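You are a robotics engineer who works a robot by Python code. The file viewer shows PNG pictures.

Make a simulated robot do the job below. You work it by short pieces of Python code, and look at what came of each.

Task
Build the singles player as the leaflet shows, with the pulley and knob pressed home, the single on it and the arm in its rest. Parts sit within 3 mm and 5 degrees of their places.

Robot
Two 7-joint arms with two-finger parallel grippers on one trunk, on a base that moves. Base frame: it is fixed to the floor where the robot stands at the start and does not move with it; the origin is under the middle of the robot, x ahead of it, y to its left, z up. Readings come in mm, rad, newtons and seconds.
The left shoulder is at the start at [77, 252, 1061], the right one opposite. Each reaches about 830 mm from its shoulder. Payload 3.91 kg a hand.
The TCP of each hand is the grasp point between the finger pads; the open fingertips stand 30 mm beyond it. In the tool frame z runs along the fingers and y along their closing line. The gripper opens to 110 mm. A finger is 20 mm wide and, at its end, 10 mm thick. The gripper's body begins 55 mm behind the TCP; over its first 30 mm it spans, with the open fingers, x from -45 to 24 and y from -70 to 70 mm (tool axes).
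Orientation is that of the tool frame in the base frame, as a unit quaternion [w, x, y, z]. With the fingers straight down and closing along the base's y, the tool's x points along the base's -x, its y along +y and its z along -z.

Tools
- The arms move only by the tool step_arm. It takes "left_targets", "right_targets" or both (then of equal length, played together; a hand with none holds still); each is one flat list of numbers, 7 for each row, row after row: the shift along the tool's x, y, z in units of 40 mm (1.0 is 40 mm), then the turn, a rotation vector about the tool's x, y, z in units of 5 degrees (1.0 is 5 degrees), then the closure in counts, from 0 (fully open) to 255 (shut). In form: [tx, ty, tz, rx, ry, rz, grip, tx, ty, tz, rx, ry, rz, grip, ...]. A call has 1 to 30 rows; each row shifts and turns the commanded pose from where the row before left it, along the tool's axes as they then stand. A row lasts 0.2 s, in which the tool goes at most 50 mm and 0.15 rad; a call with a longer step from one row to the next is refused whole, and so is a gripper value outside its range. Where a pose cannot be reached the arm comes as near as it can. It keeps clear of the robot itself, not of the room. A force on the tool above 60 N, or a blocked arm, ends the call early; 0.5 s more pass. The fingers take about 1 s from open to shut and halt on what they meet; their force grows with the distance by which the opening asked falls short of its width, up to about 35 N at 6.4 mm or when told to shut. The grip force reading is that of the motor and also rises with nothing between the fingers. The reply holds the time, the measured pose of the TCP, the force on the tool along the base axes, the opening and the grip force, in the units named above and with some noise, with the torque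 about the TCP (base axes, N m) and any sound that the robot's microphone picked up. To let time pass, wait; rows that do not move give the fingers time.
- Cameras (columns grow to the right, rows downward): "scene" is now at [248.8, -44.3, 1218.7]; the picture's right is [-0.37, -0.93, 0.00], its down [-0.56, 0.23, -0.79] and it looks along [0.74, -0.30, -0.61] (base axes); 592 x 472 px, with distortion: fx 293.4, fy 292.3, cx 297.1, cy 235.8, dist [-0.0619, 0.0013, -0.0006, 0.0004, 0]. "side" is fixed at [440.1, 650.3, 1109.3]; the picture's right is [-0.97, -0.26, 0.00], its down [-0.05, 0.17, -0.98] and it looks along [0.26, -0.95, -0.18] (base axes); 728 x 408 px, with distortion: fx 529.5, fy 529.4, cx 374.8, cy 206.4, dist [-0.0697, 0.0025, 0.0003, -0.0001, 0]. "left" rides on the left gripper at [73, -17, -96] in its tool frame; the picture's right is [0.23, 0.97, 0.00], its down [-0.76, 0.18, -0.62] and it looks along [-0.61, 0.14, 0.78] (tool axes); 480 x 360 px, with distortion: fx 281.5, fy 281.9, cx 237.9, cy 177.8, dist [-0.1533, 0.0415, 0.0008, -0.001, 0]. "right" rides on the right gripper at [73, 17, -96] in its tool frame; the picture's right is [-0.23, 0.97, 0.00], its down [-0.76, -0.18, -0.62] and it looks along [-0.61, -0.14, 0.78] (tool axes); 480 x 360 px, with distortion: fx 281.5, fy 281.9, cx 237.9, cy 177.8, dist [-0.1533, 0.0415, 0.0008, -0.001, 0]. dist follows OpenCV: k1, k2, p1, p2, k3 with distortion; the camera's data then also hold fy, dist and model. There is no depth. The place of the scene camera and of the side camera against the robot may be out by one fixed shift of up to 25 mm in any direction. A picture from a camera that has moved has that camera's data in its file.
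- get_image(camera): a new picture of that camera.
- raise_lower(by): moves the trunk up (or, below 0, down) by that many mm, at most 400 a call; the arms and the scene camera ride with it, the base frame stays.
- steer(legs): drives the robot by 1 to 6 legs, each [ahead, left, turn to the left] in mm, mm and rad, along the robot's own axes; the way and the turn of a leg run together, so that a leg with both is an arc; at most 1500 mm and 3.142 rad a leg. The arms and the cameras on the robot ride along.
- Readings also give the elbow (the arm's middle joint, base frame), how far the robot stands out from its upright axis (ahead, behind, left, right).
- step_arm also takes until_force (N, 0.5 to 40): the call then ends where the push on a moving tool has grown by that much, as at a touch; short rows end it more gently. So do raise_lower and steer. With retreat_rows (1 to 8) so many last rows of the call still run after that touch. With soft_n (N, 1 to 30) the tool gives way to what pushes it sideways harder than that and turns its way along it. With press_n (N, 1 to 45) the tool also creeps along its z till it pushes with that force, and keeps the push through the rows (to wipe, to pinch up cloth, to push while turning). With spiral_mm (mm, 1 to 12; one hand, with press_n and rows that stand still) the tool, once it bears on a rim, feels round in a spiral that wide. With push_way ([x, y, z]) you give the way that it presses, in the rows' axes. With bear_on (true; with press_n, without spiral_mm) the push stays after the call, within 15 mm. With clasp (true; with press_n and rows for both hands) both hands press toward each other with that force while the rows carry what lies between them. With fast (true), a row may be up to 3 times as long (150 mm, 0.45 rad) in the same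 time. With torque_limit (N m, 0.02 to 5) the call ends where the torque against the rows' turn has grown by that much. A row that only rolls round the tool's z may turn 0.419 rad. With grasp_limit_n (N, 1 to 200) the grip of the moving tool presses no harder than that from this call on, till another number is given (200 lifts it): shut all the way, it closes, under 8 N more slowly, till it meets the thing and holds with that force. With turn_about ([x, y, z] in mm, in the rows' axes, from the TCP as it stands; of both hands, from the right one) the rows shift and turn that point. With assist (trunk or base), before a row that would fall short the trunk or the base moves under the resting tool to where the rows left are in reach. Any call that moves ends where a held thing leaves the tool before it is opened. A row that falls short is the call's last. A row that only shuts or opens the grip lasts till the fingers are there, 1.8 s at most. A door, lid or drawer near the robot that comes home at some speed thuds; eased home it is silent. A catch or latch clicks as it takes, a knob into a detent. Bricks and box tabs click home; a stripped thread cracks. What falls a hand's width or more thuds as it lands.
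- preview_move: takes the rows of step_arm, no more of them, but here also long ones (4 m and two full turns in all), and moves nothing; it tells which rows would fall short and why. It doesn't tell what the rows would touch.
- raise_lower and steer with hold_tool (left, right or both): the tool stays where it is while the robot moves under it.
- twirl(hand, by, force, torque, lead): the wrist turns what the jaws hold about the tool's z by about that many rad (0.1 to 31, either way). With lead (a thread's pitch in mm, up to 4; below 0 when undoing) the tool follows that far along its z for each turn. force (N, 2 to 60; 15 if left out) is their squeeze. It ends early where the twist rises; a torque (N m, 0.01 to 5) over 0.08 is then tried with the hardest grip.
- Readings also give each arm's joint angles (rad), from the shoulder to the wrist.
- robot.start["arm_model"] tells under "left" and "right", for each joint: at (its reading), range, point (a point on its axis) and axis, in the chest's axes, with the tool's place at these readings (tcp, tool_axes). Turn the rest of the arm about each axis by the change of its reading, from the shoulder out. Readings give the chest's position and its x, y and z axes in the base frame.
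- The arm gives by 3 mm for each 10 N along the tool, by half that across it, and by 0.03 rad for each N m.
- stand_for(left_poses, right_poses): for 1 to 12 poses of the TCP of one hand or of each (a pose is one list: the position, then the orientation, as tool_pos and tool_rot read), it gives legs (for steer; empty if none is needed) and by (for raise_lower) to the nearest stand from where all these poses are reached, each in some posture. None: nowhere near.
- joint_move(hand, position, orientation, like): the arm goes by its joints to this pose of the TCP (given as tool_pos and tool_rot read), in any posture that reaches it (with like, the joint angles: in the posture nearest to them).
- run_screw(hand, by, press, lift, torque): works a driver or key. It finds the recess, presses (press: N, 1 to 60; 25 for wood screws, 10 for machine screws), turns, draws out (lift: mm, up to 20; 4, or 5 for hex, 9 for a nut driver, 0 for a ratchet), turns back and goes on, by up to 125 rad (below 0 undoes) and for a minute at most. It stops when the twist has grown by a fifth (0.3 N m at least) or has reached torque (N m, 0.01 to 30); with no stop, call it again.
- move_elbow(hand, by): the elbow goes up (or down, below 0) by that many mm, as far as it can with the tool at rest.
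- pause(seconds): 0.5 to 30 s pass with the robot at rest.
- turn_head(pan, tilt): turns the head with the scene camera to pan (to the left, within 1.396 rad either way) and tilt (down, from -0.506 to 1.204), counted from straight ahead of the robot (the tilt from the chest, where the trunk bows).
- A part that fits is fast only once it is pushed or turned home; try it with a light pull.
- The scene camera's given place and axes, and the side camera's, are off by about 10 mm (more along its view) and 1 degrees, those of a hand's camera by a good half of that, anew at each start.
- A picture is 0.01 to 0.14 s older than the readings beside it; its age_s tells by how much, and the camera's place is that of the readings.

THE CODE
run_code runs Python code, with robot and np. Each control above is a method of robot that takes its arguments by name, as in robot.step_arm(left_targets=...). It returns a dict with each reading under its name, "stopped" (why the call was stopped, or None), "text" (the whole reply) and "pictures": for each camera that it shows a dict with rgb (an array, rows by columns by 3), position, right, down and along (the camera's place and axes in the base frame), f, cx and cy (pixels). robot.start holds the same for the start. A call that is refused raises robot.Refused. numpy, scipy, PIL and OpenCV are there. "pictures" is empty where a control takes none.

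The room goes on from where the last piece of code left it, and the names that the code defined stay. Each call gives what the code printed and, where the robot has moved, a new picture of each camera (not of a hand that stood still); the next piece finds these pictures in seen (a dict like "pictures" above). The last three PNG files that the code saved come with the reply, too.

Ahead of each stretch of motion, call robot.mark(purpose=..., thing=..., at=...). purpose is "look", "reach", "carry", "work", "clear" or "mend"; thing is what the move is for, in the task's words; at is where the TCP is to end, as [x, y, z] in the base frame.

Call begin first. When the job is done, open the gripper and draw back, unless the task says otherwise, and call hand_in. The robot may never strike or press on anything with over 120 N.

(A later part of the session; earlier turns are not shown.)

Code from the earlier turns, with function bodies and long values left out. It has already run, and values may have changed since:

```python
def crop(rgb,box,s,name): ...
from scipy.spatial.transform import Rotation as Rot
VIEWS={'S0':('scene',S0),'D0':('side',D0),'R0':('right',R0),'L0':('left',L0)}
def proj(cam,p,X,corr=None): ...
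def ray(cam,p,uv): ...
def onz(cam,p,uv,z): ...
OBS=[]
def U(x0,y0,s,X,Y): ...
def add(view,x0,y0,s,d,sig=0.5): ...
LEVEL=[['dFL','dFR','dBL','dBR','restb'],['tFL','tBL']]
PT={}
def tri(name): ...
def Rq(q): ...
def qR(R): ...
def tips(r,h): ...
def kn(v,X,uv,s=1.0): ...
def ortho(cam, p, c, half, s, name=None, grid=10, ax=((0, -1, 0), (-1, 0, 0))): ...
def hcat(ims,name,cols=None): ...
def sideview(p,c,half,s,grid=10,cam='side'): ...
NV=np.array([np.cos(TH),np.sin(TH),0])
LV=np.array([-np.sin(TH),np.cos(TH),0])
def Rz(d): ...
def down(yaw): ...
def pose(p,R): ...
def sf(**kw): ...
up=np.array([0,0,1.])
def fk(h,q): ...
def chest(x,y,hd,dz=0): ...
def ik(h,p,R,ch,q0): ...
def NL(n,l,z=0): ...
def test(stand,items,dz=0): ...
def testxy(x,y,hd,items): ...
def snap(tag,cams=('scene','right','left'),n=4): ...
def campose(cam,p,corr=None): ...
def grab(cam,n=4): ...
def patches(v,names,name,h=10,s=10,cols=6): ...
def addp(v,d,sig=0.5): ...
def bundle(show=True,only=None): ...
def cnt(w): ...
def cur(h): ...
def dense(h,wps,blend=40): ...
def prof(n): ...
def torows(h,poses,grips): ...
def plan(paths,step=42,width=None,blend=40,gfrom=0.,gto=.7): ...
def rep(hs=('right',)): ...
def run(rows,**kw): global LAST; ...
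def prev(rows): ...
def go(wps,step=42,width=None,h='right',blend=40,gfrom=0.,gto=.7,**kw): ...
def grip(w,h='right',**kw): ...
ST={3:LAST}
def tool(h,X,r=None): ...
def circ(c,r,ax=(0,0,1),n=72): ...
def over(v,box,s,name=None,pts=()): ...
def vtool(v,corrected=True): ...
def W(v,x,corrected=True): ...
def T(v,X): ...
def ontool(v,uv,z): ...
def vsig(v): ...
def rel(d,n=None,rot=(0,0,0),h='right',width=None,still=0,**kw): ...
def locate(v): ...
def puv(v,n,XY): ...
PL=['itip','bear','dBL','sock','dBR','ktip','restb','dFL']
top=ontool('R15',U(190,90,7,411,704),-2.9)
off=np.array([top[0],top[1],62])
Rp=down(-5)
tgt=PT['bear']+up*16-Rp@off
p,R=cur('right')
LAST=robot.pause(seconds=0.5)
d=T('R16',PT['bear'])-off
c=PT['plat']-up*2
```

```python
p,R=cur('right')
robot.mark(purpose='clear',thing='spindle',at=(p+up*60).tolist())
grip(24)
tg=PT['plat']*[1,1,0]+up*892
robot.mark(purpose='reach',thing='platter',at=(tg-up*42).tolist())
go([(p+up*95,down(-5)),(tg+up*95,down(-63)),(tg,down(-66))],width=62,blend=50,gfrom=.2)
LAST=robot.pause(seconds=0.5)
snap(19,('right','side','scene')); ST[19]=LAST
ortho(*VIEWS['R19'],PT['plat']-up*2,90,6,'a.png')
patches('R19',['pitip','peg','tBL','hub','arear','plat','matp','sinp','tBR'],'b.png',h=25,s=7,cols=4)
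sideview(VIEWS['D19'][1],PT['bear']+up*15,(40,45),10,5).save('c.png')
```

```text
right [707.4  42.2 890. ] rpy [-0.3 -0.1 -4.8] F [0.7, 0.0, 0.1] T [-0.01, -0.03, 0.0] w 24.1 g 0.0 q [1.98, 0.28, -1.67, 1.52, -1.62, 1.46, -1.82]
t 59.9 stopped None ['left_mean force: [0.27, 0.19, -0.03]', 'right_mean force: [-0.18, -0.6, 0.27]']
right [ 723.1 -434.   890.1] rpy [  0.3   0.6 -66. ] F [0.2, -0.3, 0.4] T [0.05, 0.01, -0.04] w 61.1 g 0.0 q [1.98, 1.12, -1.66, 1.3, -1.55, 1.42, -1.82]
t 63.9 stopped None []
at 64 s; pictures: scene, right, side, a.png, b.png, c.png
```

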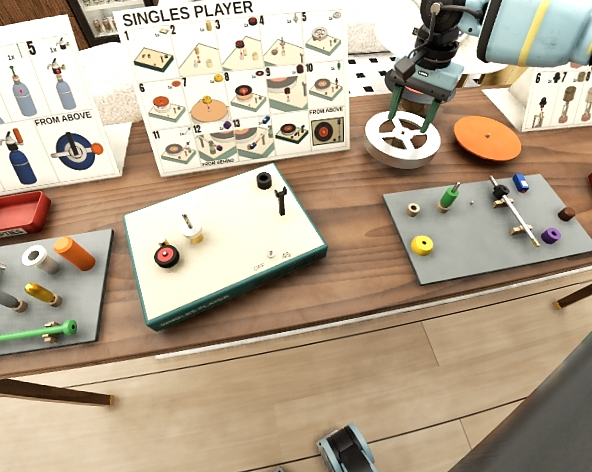

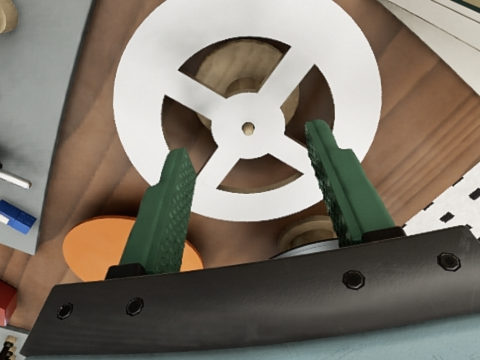

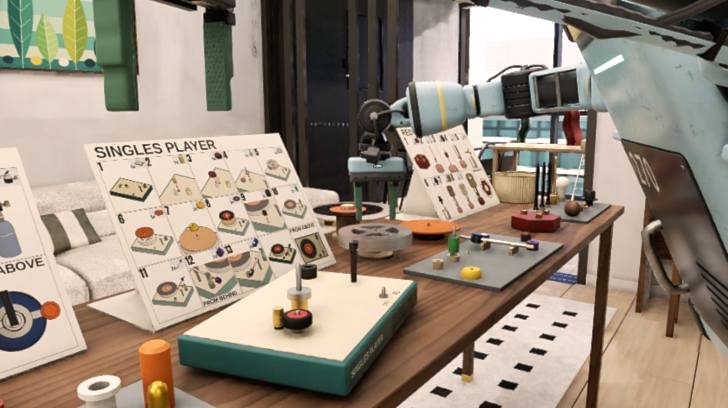

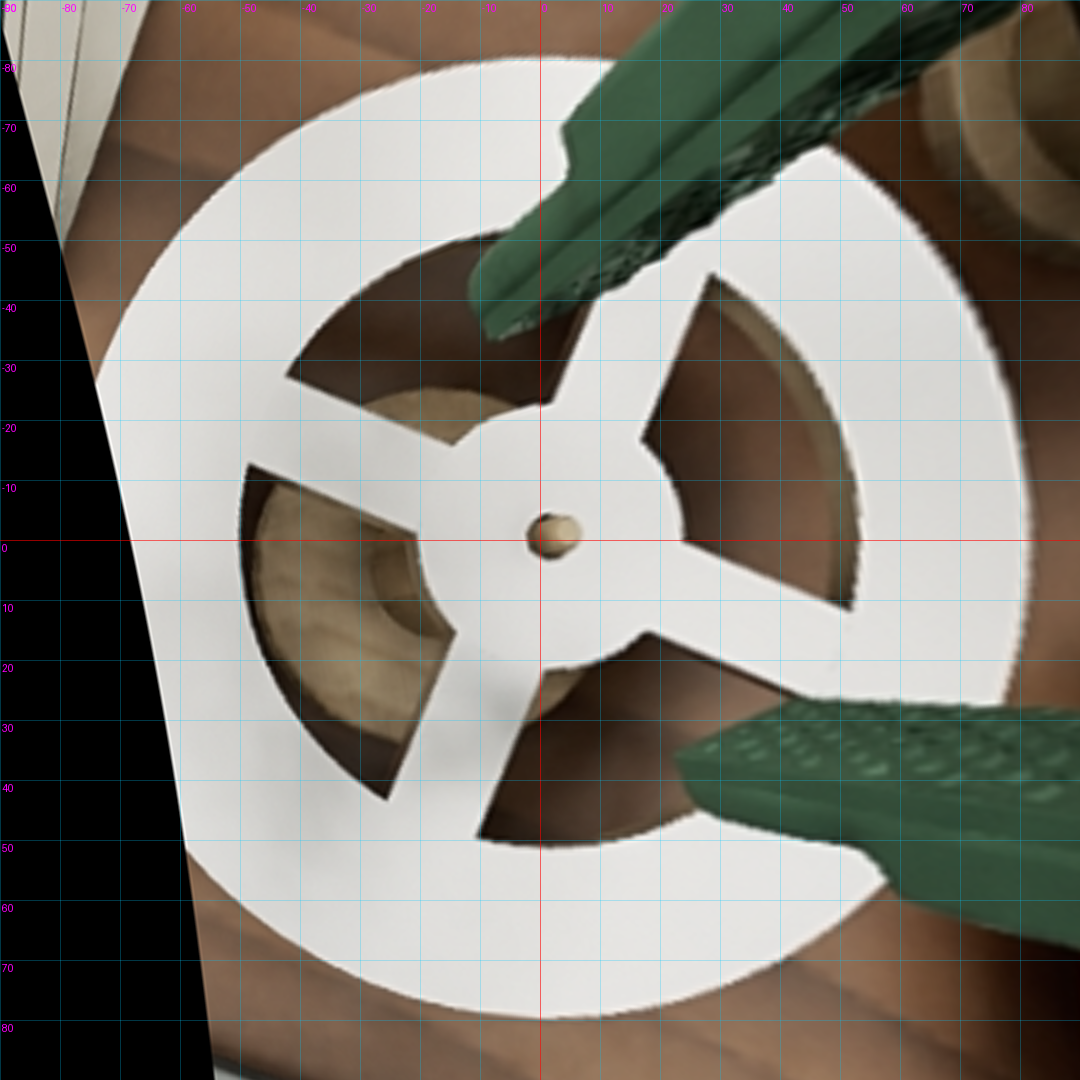

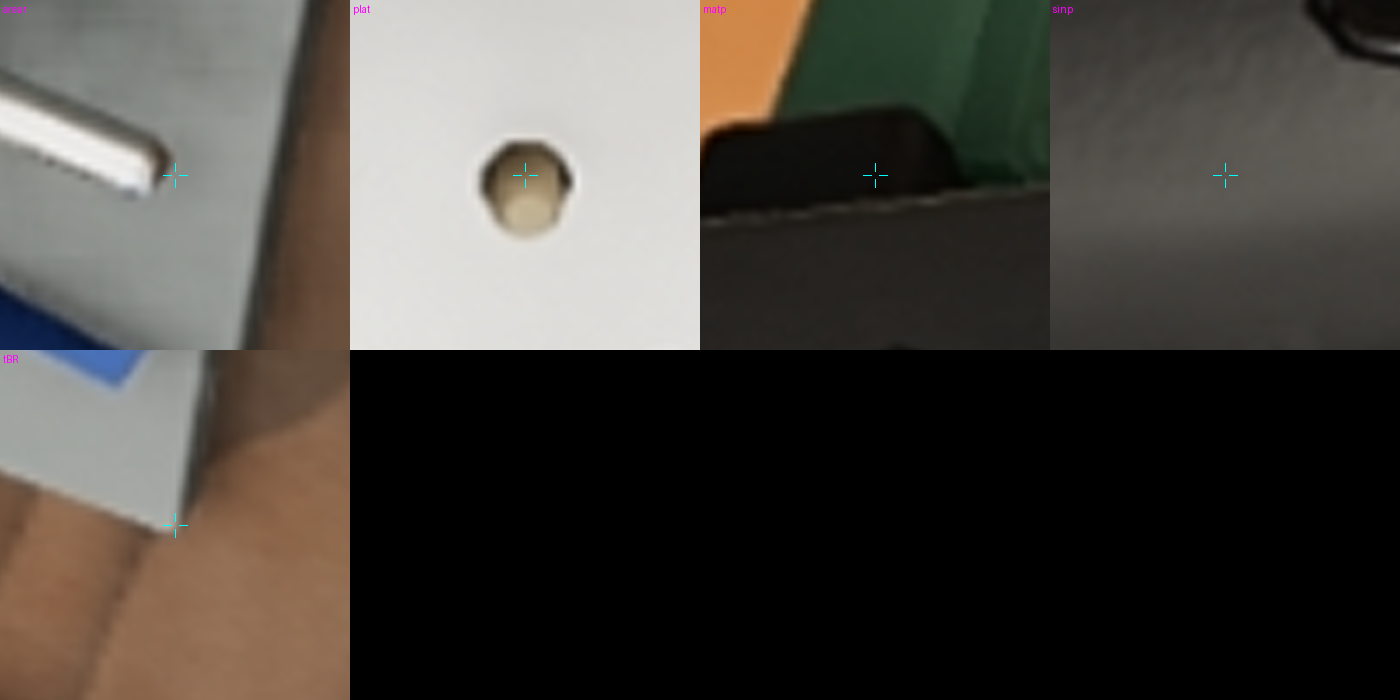

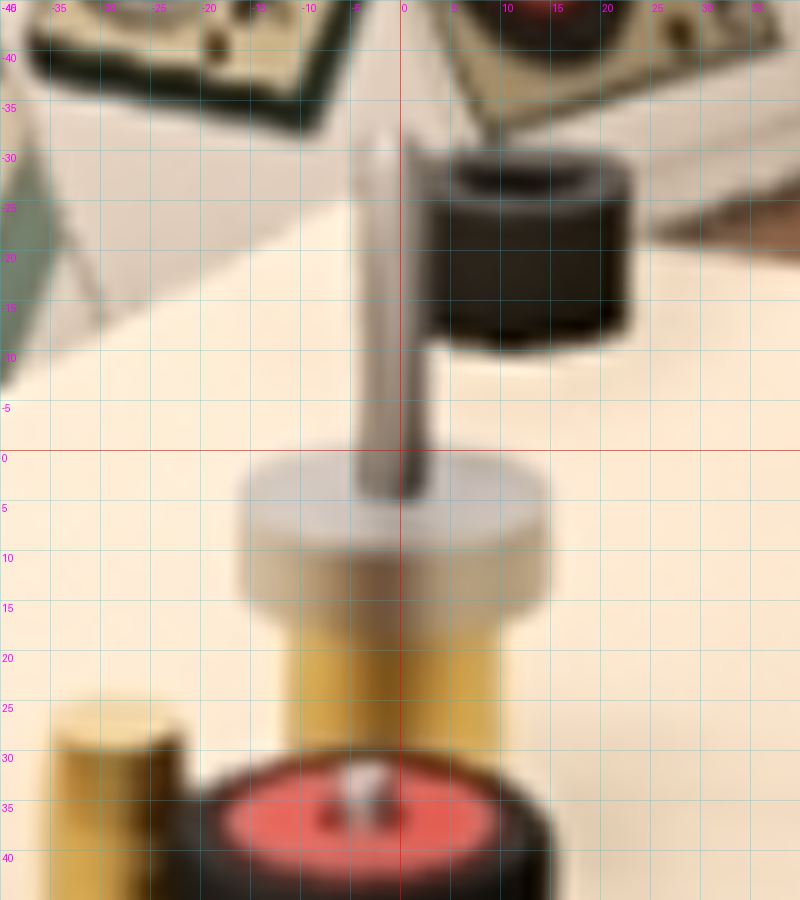

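```python
def addo(v,c,s,cx,cy,d,sig=.5):
    for k,(X,Y) in d.items():
        P_=np.array(c)+[-(Y-cy)/s,-(X-cx)/s,0]; OBS.append((v,k,proj(*VIEWS[v],P_)[0],sig))
c=PT['plat']-up*2
addo('R19',c,6,540,540,dict(pA=(286,375),pB=(711,273),pC=(852,612),pD=(477,838),pE=(387,801),pF=(248,463)),.4)
addo('S2',c,3.8,342,342,dict(pA=(177,241),pB=(445,176),pC=(528,384),pD=(294,532),pE=(235,503),pF=(155,298)))
addo('R2',c,3.8,1026,342,dict(pA=(859,240),pB=(1131,177),pC=(1220,385),pD=(981,527),pE=(921,503),pF=(837,293)))
huv=proj(*VIEWS['R19'],c+[3/6,-10/6,0])[0]
addp('R19',dict(tBR=(173,536),arear=(163,178)),.6)
LEVEL.append(['pA','pB','pC','pD','pE','pF'])
bundle(only=('pA','pB','plat','matp','sinp'))
PC=onz(*VIEWS['R19'],huv,PT['pA'][2]); print(PC,T('R19',PC))
p,R=cur('right'); tp,tR=vtool('R19')
go([(p+(PC+up*17-tp),down(-67.6))],step=14,until_force=6)
LAST=robot.pause(seconds=0.5)
snap(20,('right',)); VIEWS['R20'][1]['_v']=VIEWS['R19'][1]['_v'].copy(); print(T('R20',PC))
ortho(*VIEWS['R20'],PC,90,6,'a.png')
```

```text
S0 rms 0.27 [-1.5  1.3 -1.2] [] | D0 rms 0.32 [ 0. -0. -0.] [('tBL', [-0.4, -1.1])] | R0 rms 0.29 [-0.5  0.2  0.3] [] | L0 rms 0.47 [-0.1  0.3  1.2] [('itip', [0.2, 1.4])] | S2 rms 0.23 [ 3.8 -1.2 -1.9] [] | R2 rms 0.25 [0.4 1.  0.3] [] | R3 rms 0.10 [0.2 0.3 0.3] [] | R4 rms 0.09 [ 1.2 -0.6 -1.3] [] | R6 rms 0.22 [-0.7 -1.7  1.1] [] | R7 rms 0.20 [-0.6  0.1  1.5] [] | R9 rms 0.26 [-0.2 -0.1  0.9] [] | R10 rms 0.16 [0.  0.5 0.1] [] | R11 rms 0.11 [-0.8 -0.5  0.3] [] | R13 rms 0.10 [ 1.6 -0.8  0.3] [] | R14 rms 0.13 [-0.1  0.2  0.1] [] | R16 rms 0.15 [-1.  -0.3  0.1] [] | R19 rms 0.14 [ 0.5  0.1 -1.3] [] | 
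scene [-9.7 -0.4 27. ] [-0.69, 0.1, -0.88] sd [4.3 4.3 4.4]
side [-2.2 21.8  5.3] [-0.02, 0.51, 0.21] sd [1.3 1.3 2.3]
right [-4.5 -4.4 -0.4] [0.39, -0.1, 0.24] sd [0.3 0.4 0.5]
left [ 0.3 -2.1 -4. ] [0.1, -0.2, -0.26] sd [0.9 0.8 0.6]
plat [ 723.5 -431.6  835.7] [1.3 1.6 1.5]
matp [ 639.5 -637.2  811.8] [1.6 2.8 1.9]
sinp [ 836.3 -588.3  856.5] [2.1 3.  2. ]
pA [ 751.4 -388.9  832.9] [1.1 1.1 1.4]
pB [ 768.2 -459.5  832.9] [1.2 1.5 1.4]
[ 724.5 -432.7  832.9] [-0.7  1.1 55.6]
right [ 723.7 -432.4  850.7] rpy [  0.1  -0.2 -67.6] F [-0.7, -0.4, 0.6] T [-0.01, 0.01, 0.0] w 61.1 g 0.0 q [1.9, 1.1, -1.67, 1.27, -1.57, 1.34, -1.79]
t 66.6 stopped None []
[-2.   0.2 14.9]
at 67 s; pictures: scene, right, side, a.png
```

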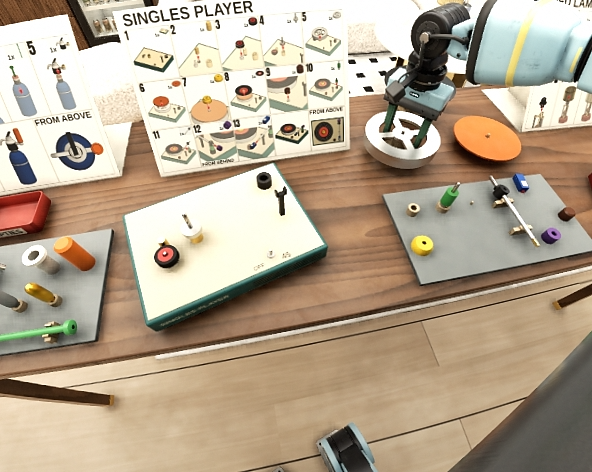

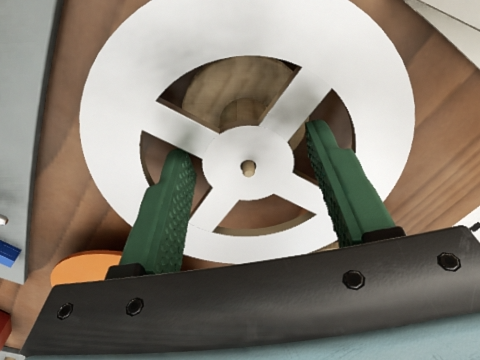

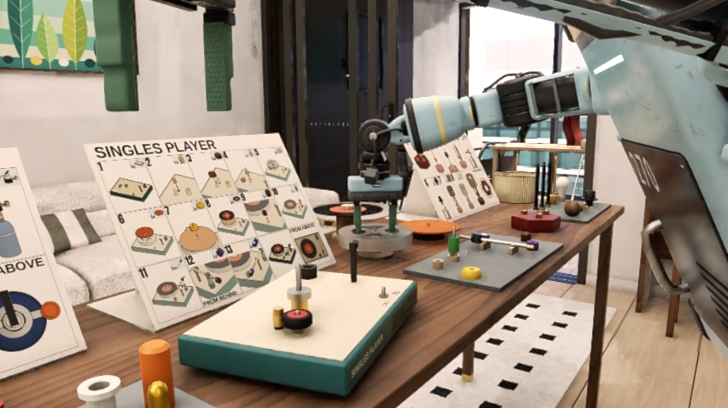

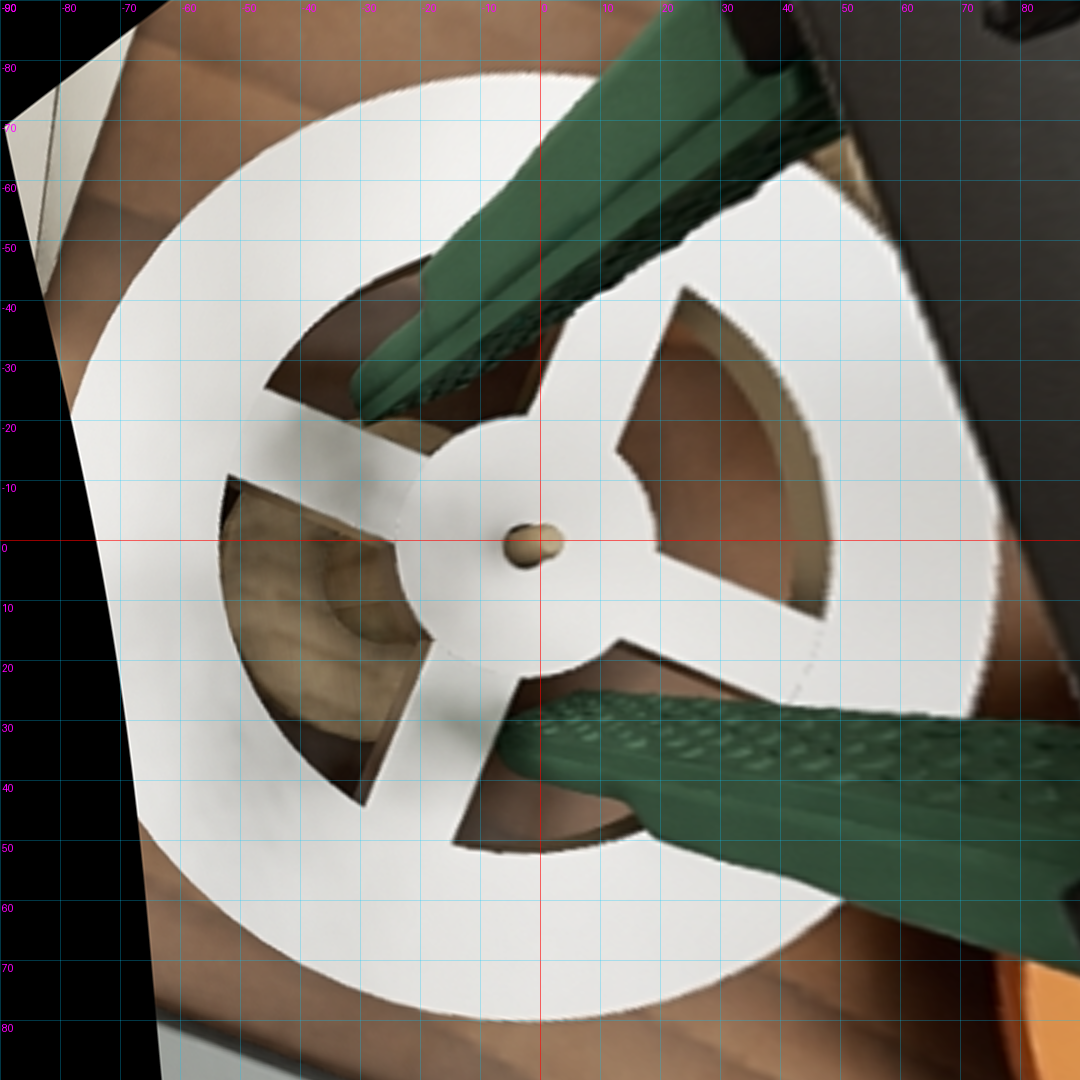

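```python
addo('R20',PC,6,540,540,dict(pA=(265,388),pB=(683,286),pC=(824,620),pD=(452,844),pE=(363,807),pF=(229,474)),.4)
locate('R20'); d=T('R20',PC); print(d)
assert abs(d[0])<1.3 and abs(d[1])<1.5
grip(0,grasp_limit_n=200)
snap(21,('right',)); VIEWS['R21'][1]['_v']=VIEWS['R20'][1]['_v'].copy(); print(T('R21',PC))
ortho(*VIEWS['R21'],PC,90,6,'a.png')
```

```text
R20 offset [ 1.5 -1.5 -0.1] [0.02, 0.02, -0.03] res [ 0.2  0.  -0.5  0.3 -0.2 -0.3  0.2  0.3  0.1  0.3  0.1 -0.6]
[-0.1 -0.1 16.1]
right [ 723.4 -432.5  851.1] rpy [  0.1  -0.2 -67.6] F [-0.3, 0.4, -0.6] T [-0.02, -0.01, -0.01] w 43.3 g 34.3 q [1.9, 1.1, -1.67, 1.27, -1.57, 1.34, -1.79]
t 68.1 stopped None ['left_mean force: [-0.02, -0.26, -0.03]', 'right_mean force: [-0.36, 0.4, -0.14]']
[-0.2 -0.1 16.2]
at 68 s; pictures: scene, right, side, a.png
```

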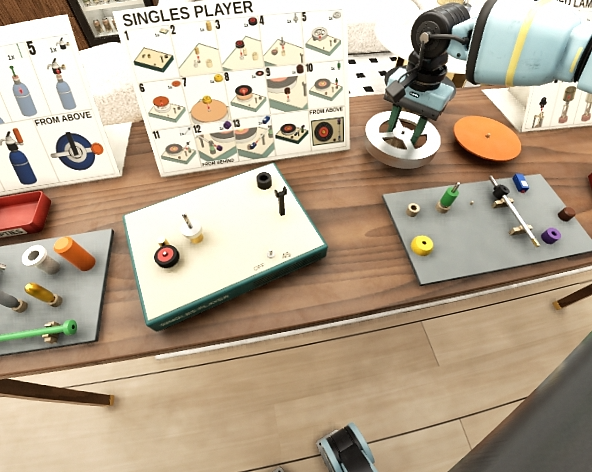

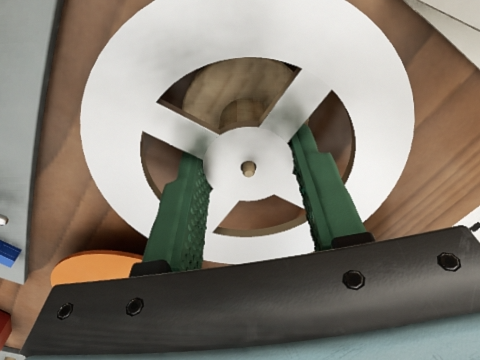

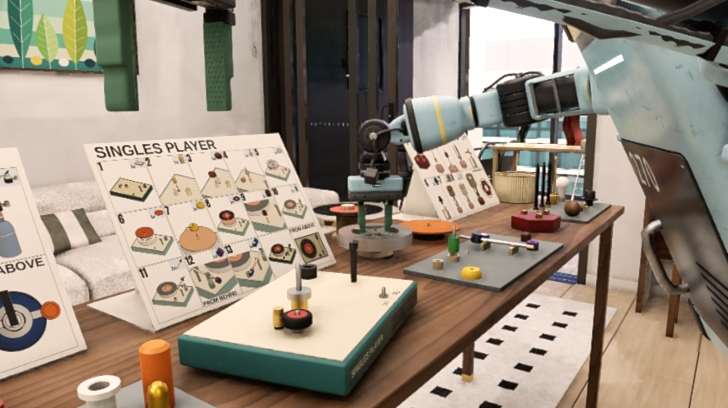

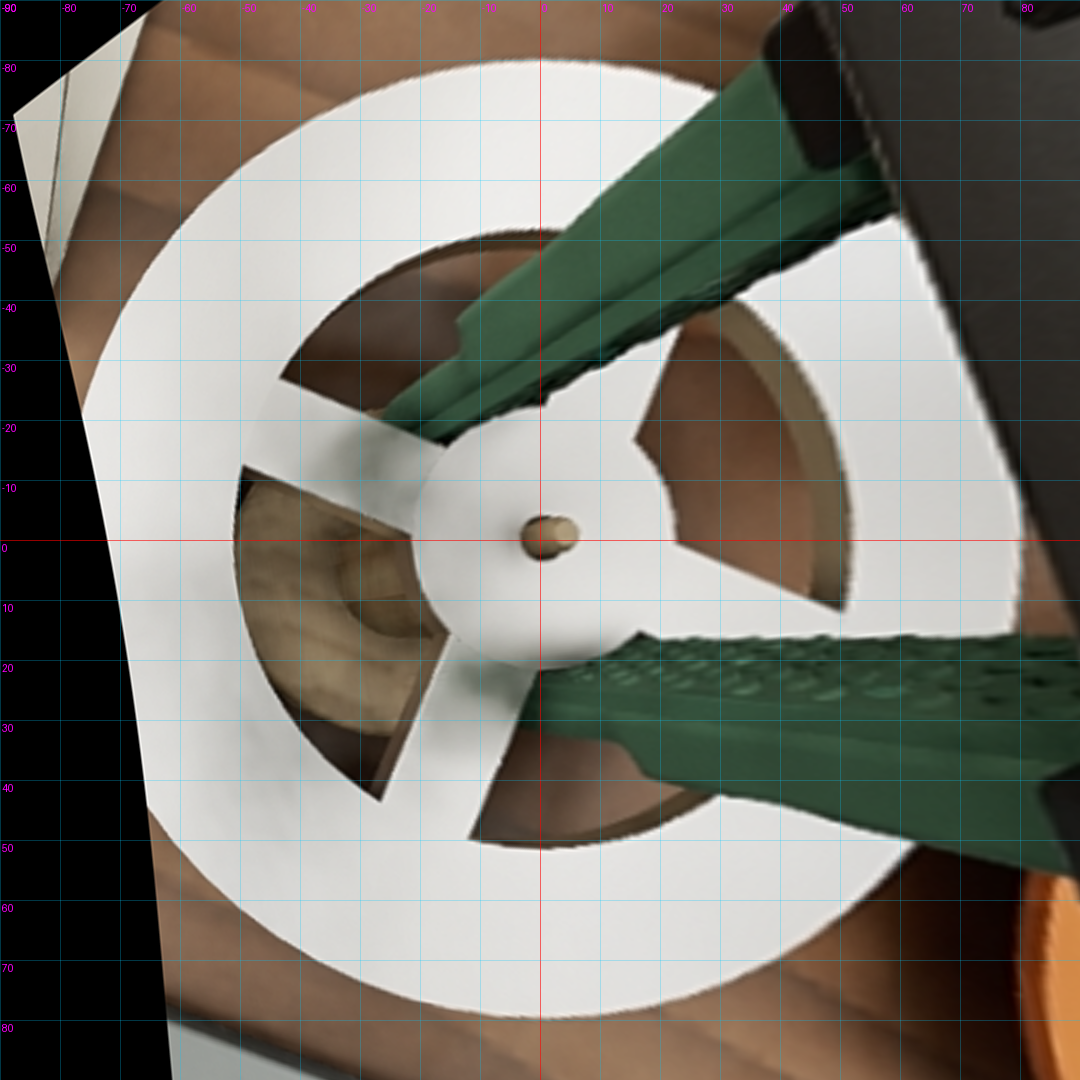

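```python
top=T('R21',PC+[2/6,-2/6,0]); print(top)
SP=PT['bear']+up*47; Rp=down(-8); tgt=SP+up*33-Rp@top
robot.mark(purpose='carry',thing='platter',at=(tgt-up*56).tolist())
p,R=cur('right')
go([(p+up*140,R),([tgt[0]-3,tgt[1]-4,992],down(-9)),(tgt,Rp)],blend=55,step=34)
LAST=robot.pause(seconds=0.6); print(tgt); rep()
snap(22,('right','side','scene')); ST[22]=LAST
patches('R22',PL,'a.png',h=25,s=7,cols=4)
tp,tR=vtool('R22')
ortho(*VIEWS['R22'],W('R22',top),90,5,'b.png',ax=(tR[:,1],-tR[:,0]))
over('D22',(210,215,400,335),7,'c.png',[circ(W('R22',top),80),[SP]])
```

```text
[-0.6  0.1 16.2]
right [702.3  41.2 941.2] rpy [-0.1 -0.  -7.9] F [-0.1, 0.3, -2.6] T [0.01, -0.01, 0.01] w 43.3 g 35.0 q [2.05, 0.29, -1.61, 1.55, -1.56, 1.54, -1.75]
t 73.0 stopped None []
[702.6  40.5 943.9]
right [702.2  41.3 941.3] rpy [-0.2  0.1 -8. ] F [0.2, -0.4, -1.7] T [-0.03, -0.02, 0.0] w 43.3 g 34.8 q [2.05, 0.29, -1.61, 1.55, -1.56, 1.54, -1.75]
t 73.6 stopped None ['left_mean force: [0.07, 0.05, -0.35]', 'right_mean force: [-0.27, 0.34, -2.6]']
at 74 s; pictures: scene, right, side, a.png, b.png, c.png
```

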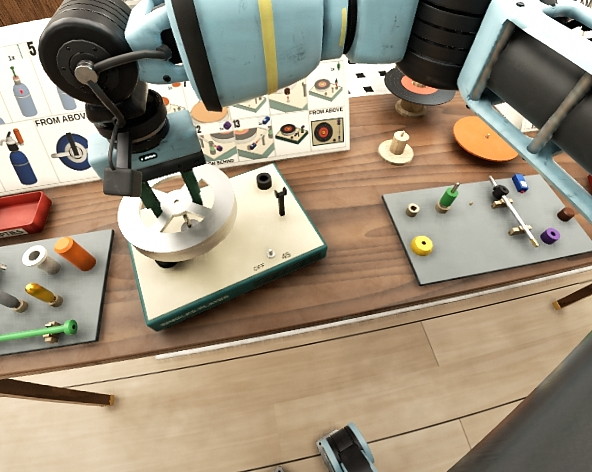

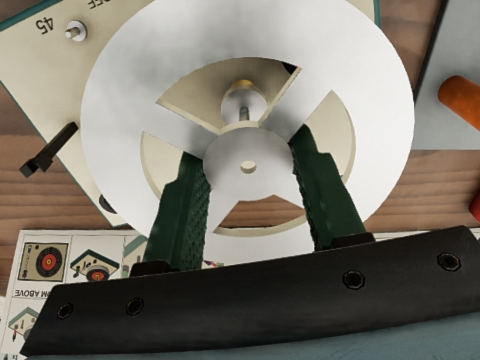

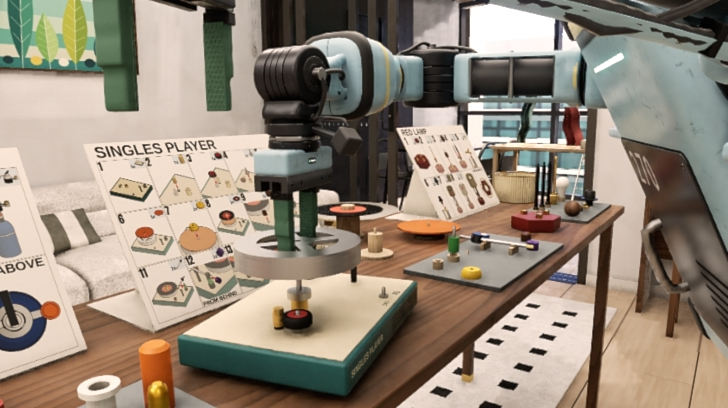

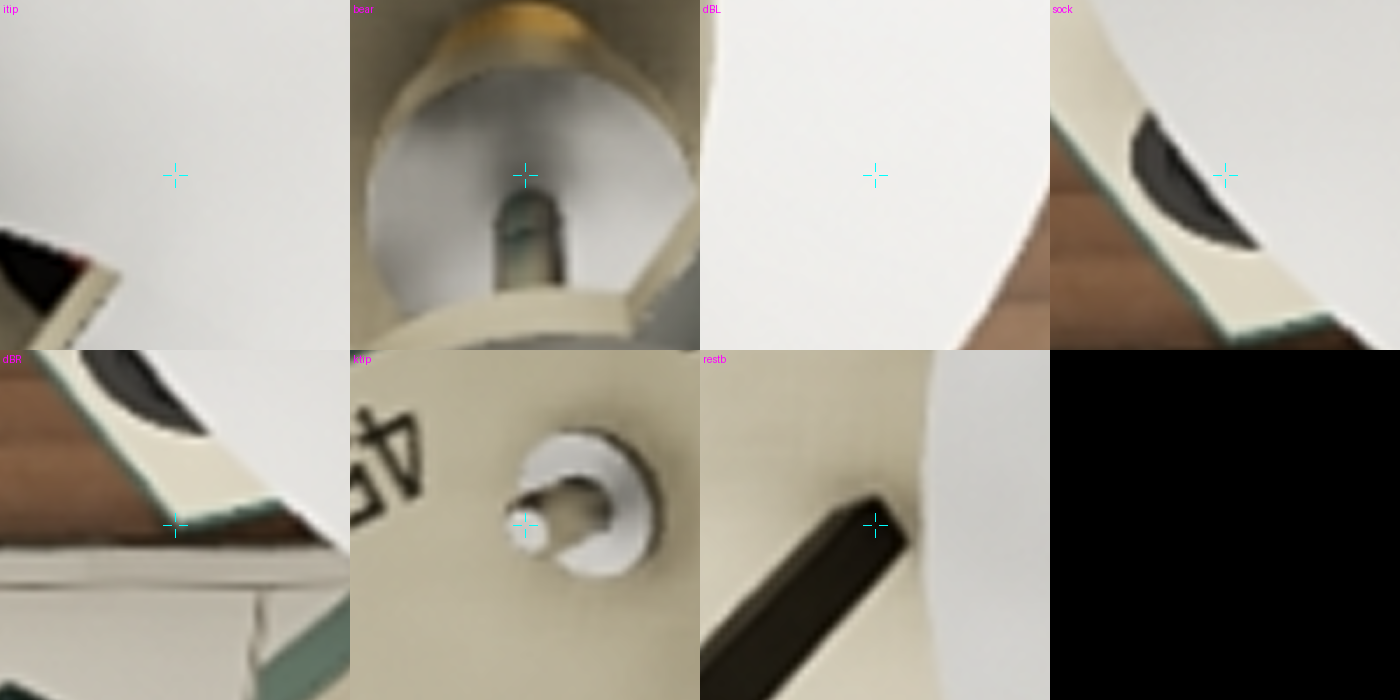

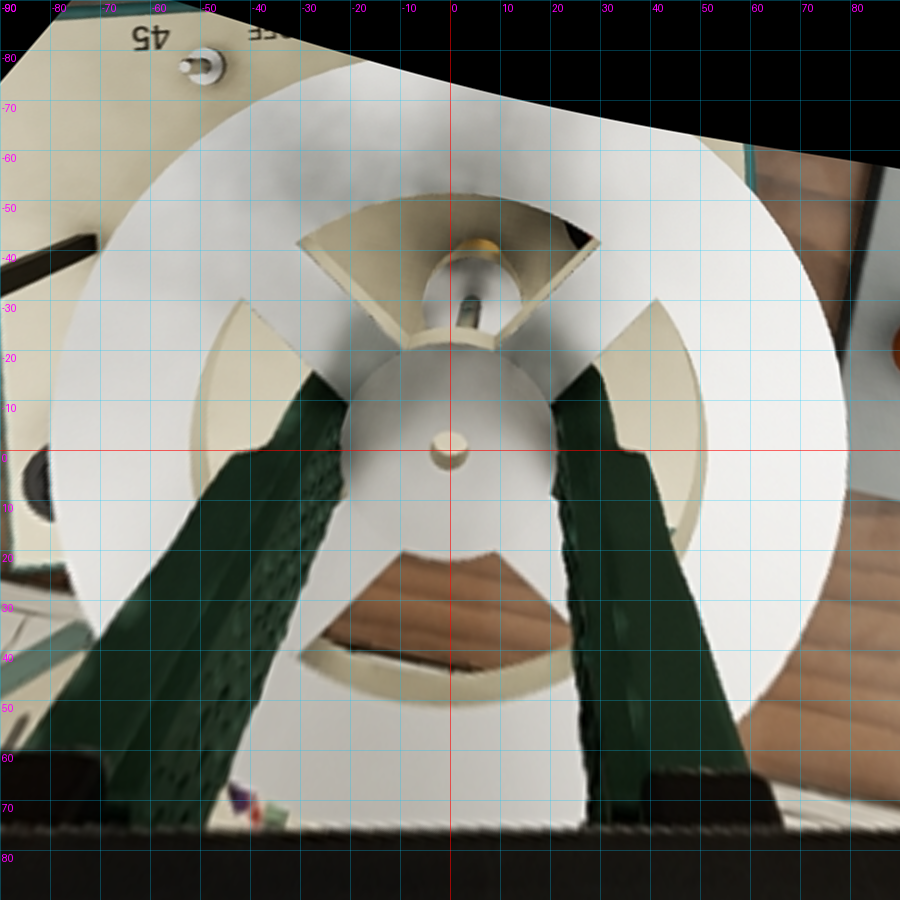

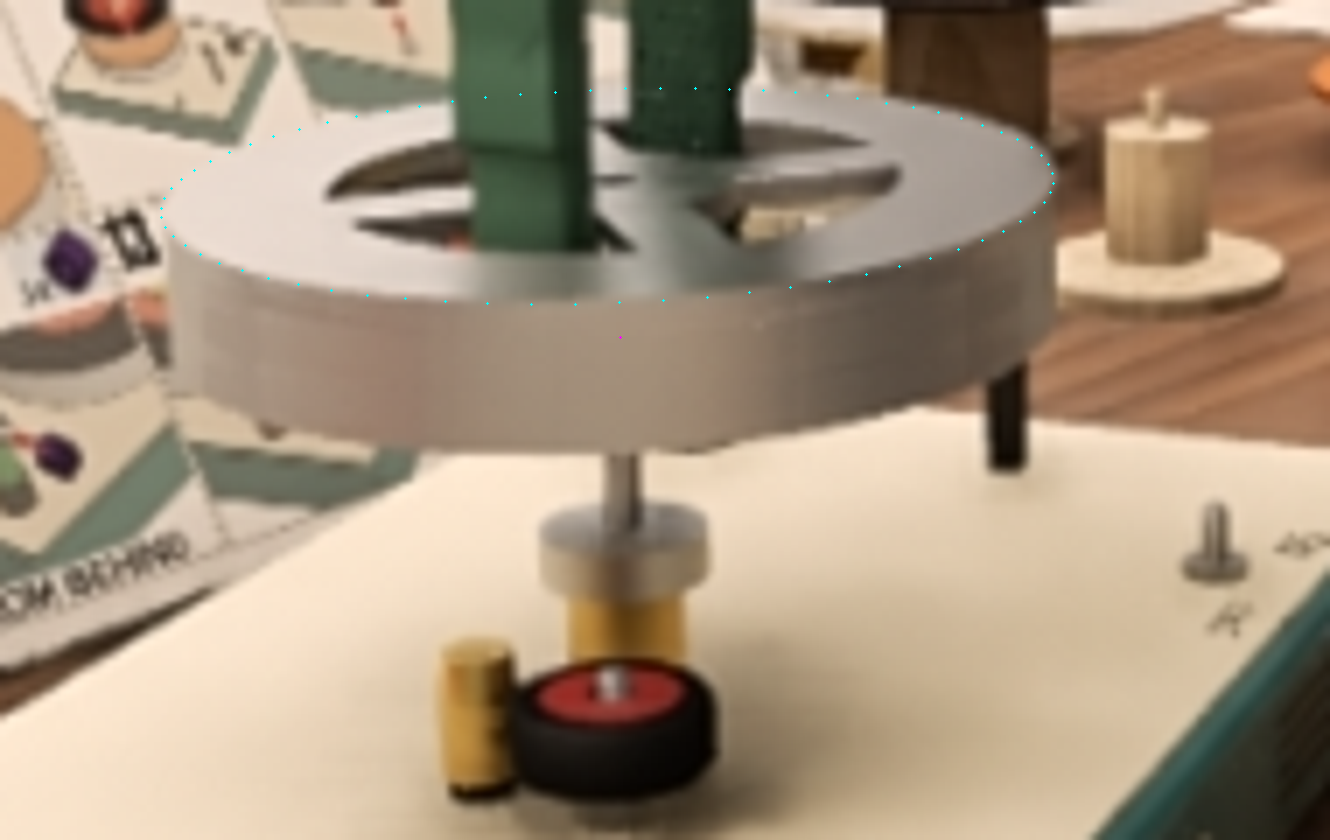

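```python
PT['flg']=PT['bear']+[0.3,0.1,10.4]
OBS.append(('R22','flg',puv('R22','bear',(531,215)),.4)); addp('R22',dict(ktip=(528,531),dBR=(178,525)),.4); locate('R22')
off=top+[0,-0.1,5]; d=T('R22',SP+[.5,.2,0])-off; print(d)
rel([d[0],d[1],d[2]-5],n=3,still=1)
LAST=robot.pause(seconds=0.5)
snap(23,('right','side')); VIEWS['R23'][1]['_v']=VIEWS['R22'][1]['_v'].copy(); print(T('R23',SP)-off)
patches('R23',['flg','ktip','dBR','restb'],'a.png',h=30,s=6,cols=4)
```

```text
R22 offset [-0.1 -0.2  0.8] [0.11, -0.02, -0.15] res [-0.2  0.4  0.2  0.   0.1 -0.4]
[-1.1 -1.  25.2]
right [702.9  40.6 920.9] rpy [-0.2  0.1 -8. ] F [-0.2, -0.3, -3.0] T [0.01, -0.02, 0.0] w 43.3 g 35.1 q [2.02, 0.29, -1.63, 1.55, -1.59, 1.51, -1.76]
t 74.5 stopped None []
[-0.2  0.2  6.4]
at 75 s; pictures: scene, right, side, a.png
```

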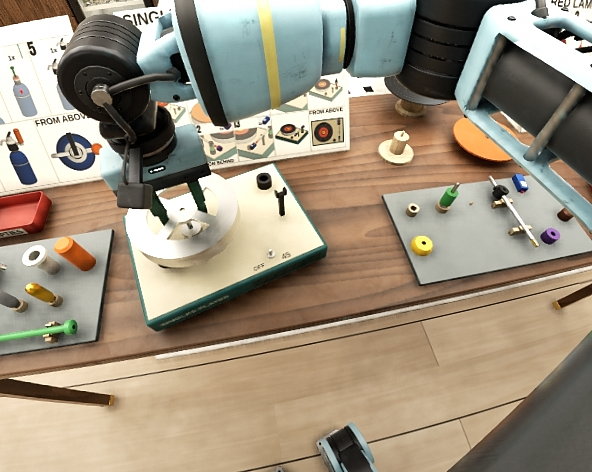

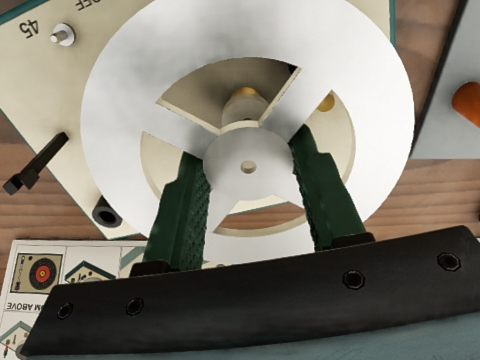

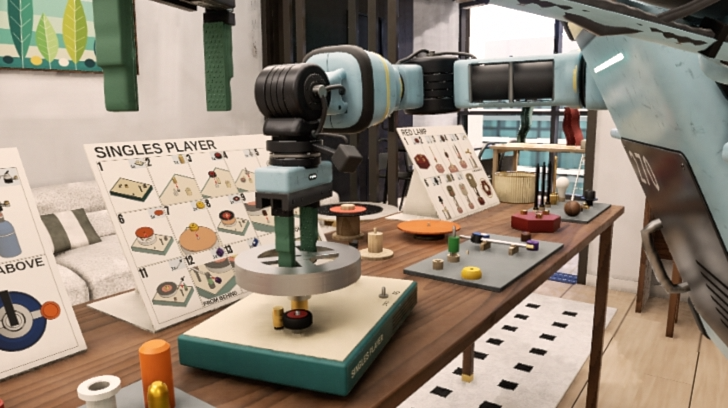

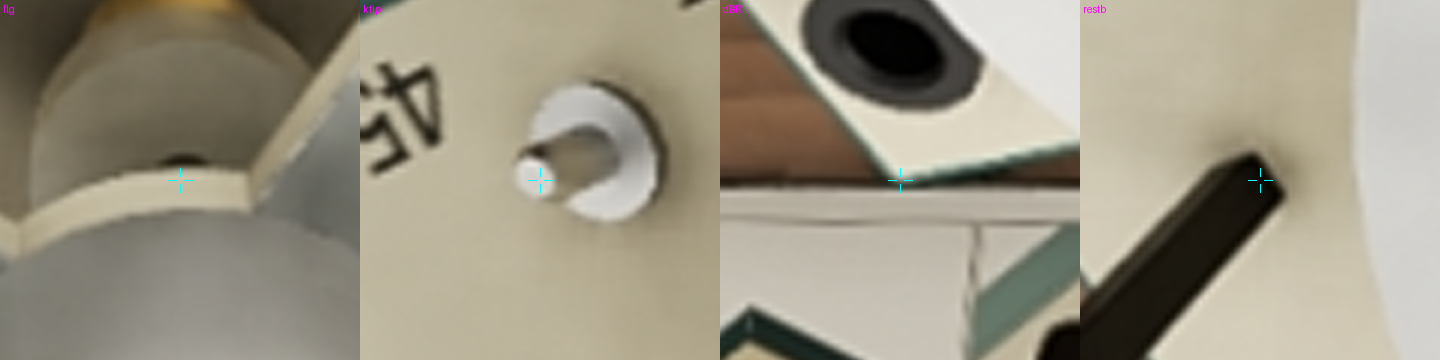

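```python
rel([0,0,47],n=12,until_force=5)
snap(24,('right','side','scene')); VIEWS['R24'][1]['_v']=VIEWS['R22'][1]['_v'].copy(); print(T('R24',PT['flg'])-off)
over('D24',(210,235,400,355),7,'c.png',[circ(PT['flg']+up*5,80),[SP]])
```

```text
right [703.6  39.  880.6] rpy [-0.2  0.1 -8. ] F [0.1, -0.7, -2.3] T [0.0, -0.02, -0.04] w 43.3 g 34.9 q [1.95, 0.29, -1.66, 1.52, -1.64, 1.46, -1.77]
t 78.1 stopped stopped in row 12 (right hand): the force on the tool changed by as much as was asked; the commanded pose now lies on the row's line, as far along as the tool got ["stopped in row 12 (right hand): the force on the tool changed by as much as was asked; the commanded pose now lies on the row's line, as far along as the tool got"]
[1.4 0.5 1.7]
at 78 s; pictures: scene, right, side, c.png
```

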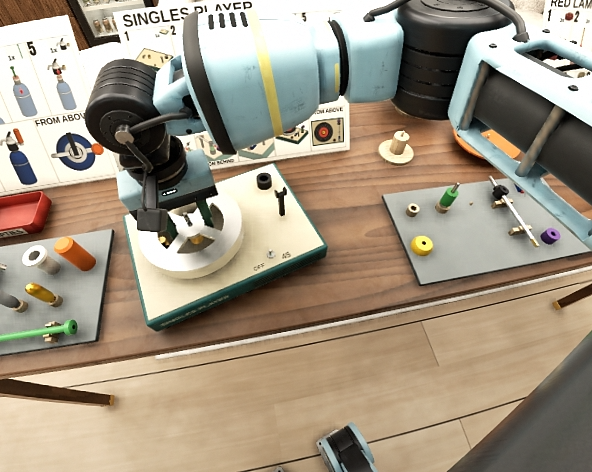

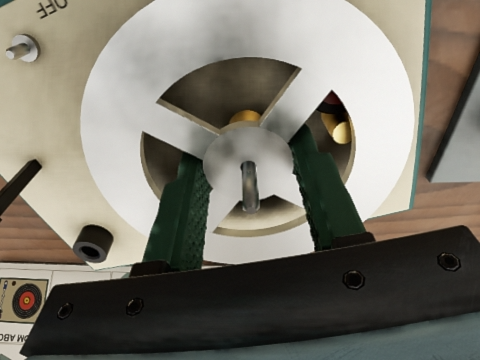

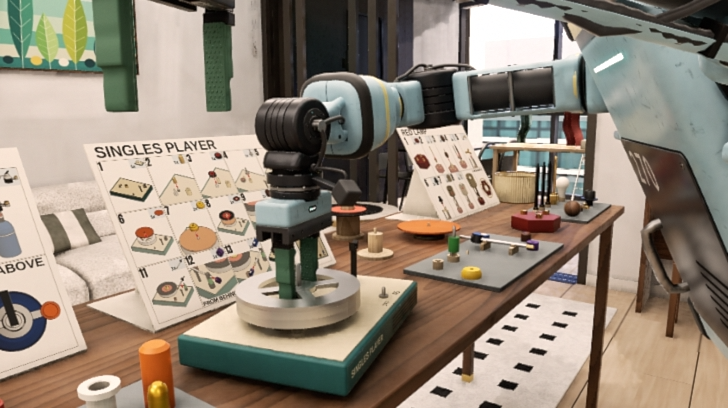

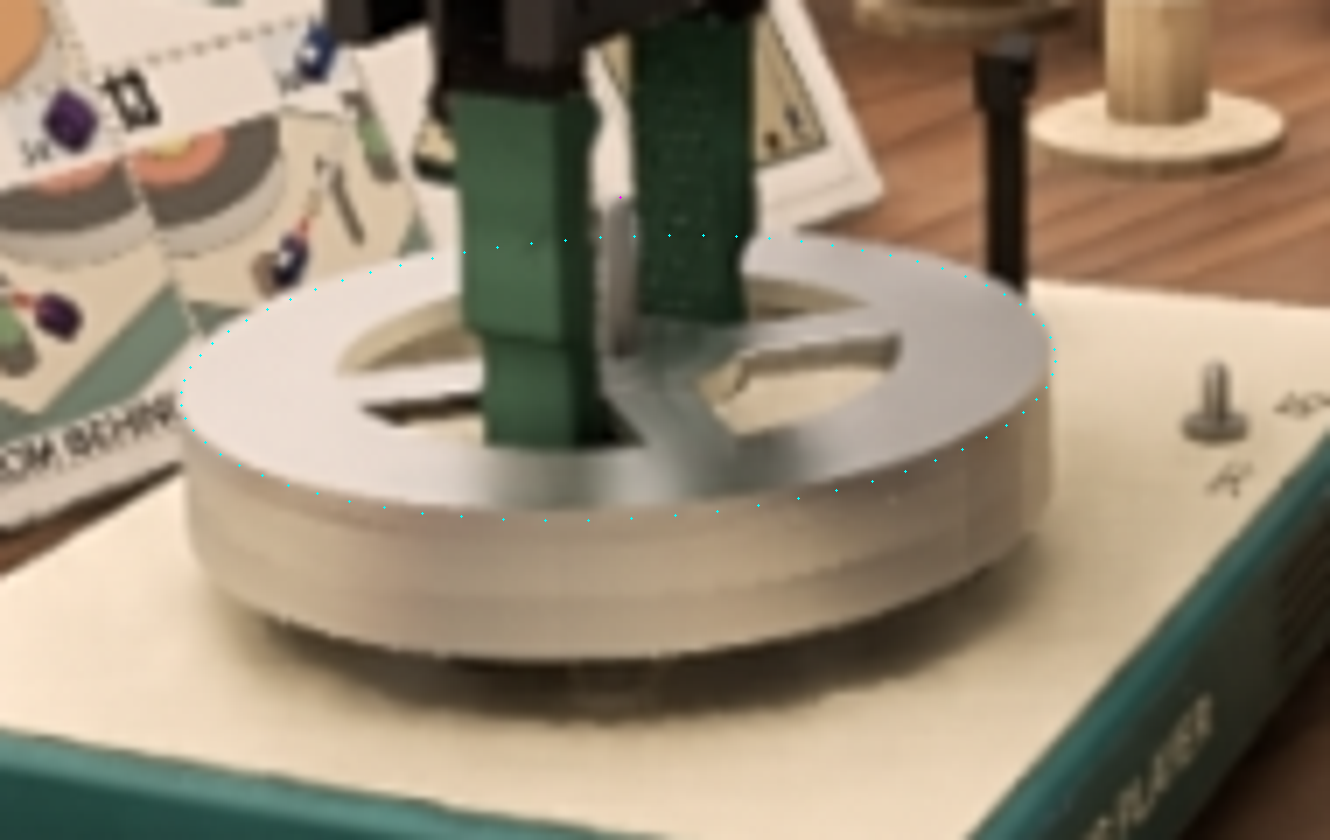

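```python
def tri2(obs):
    A=np.zeros((3,3));b=np.zeros(3)
    for v,uv in obs:
        t,d=ray(*VIEWS[v],uv); M=np.eye(3)-np.outer(d,d); A+=M;b+=M@t
    X=np.linalg.solve(A,b); return X
def nl(X): return np.array([X@NV,X@LV,X[2]])
LF={}
LF['sTL']=tri2([('D0',(84,144)),('S0',(154,96)),('S2',(113,12))])
LF['sTR']=tri2([('D0',(279,133)),('S1',(323,125))])
LF['sBL']=tri2([('D0',(154,331)),('S0',(161,224)),('S2',(161,176))])
LF['sBR']=tri2([('D0',(336,262)),('S0',(333,222)),('S2',(350,149))])
LF['lTL']=tri2([('D19',(396,127)),('S0',(518,102))])
LF['lBL']=tri2([('S0',(510,223)),('S2',(521,130)),('R0',(7,213))])
for k,X in LF.items(): print(k,X,nl(X))
hcat([over('S1',(440,110,592,290),4,pts=[list(LF.values())]),over('S1',(150,110,340,260),4,pts=[list(LF.values())]),over('D19',(380,110,620,260),3,pts=[list(LF.values())])],'a.png',2)
MC=PT['matp']-up*6; SC=PT['sinp']-up*9
hcat([ortho(*VIEWS['S19'],MC,100,3.4,grid=10),ortho(*VIEWS['R19'],MC,100,3.4,grid=10),ortho(*VIEWS['S2'],SC,100,3.4,grid=10),ortho(*VIEWS['R2'],SC,100,3.4,grid=10)],'b.png',2)
hcat([sideview(VIEWS['D22'][1],MC,(95,35),7,5),sideview(VIEWS['D9'][1],SC,(95,35),7,5)],'c.png',1)
def Rx(d): return Rot.from_euler('x',d,degrees=True).as_matrix()
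def claspposes(C,rad,hd,al=18,w=60,s=6,gap=0):
    # C: centre of the disc's underside
    out={}; rr=np.sqrt(rad**2-(w/2)**2)+gap
    for h,sg in(('right',-1),('left',1)):
        R=Rz(hd)@Rx(-sg*al)@down(sg*90); out[h]=(np.array(C)+Rz(hd)@[0,sg*rr,0]-R@[10,0,30-s],R)
    return out
for al in(10,14,18):
    cp=claspposes([720,80,1000],76,0,al); print(al); prev(plan({h:[cp[h]] for h in cp}))
```

```text
sTL [1063.8    1.8 1041.7] [ 992.5  382.9 1041.7]
sTR [ 923.  -385.1 1046.2] [ 999.7  -28.8 1046.2]
sBL [924.6  51.9 780.4] [844.6 379.8 780.4]
sBR [ 784.7 -346.6  780.5] [856.8 -42.3 780.5]
lTL [ 765.4 -828.2 1041.5] [1011.4 -498.9 1041.5]
lBL [ 619.3 -768.1  784.9] [ 853.5 -495.1  784.9]
10
15 rows: every row is in reach
14
15 rows: every row is in reach
18
15 rows: every row is in reach
at 78 s; pictures: scene, side, a.png, b.png, c.png
```

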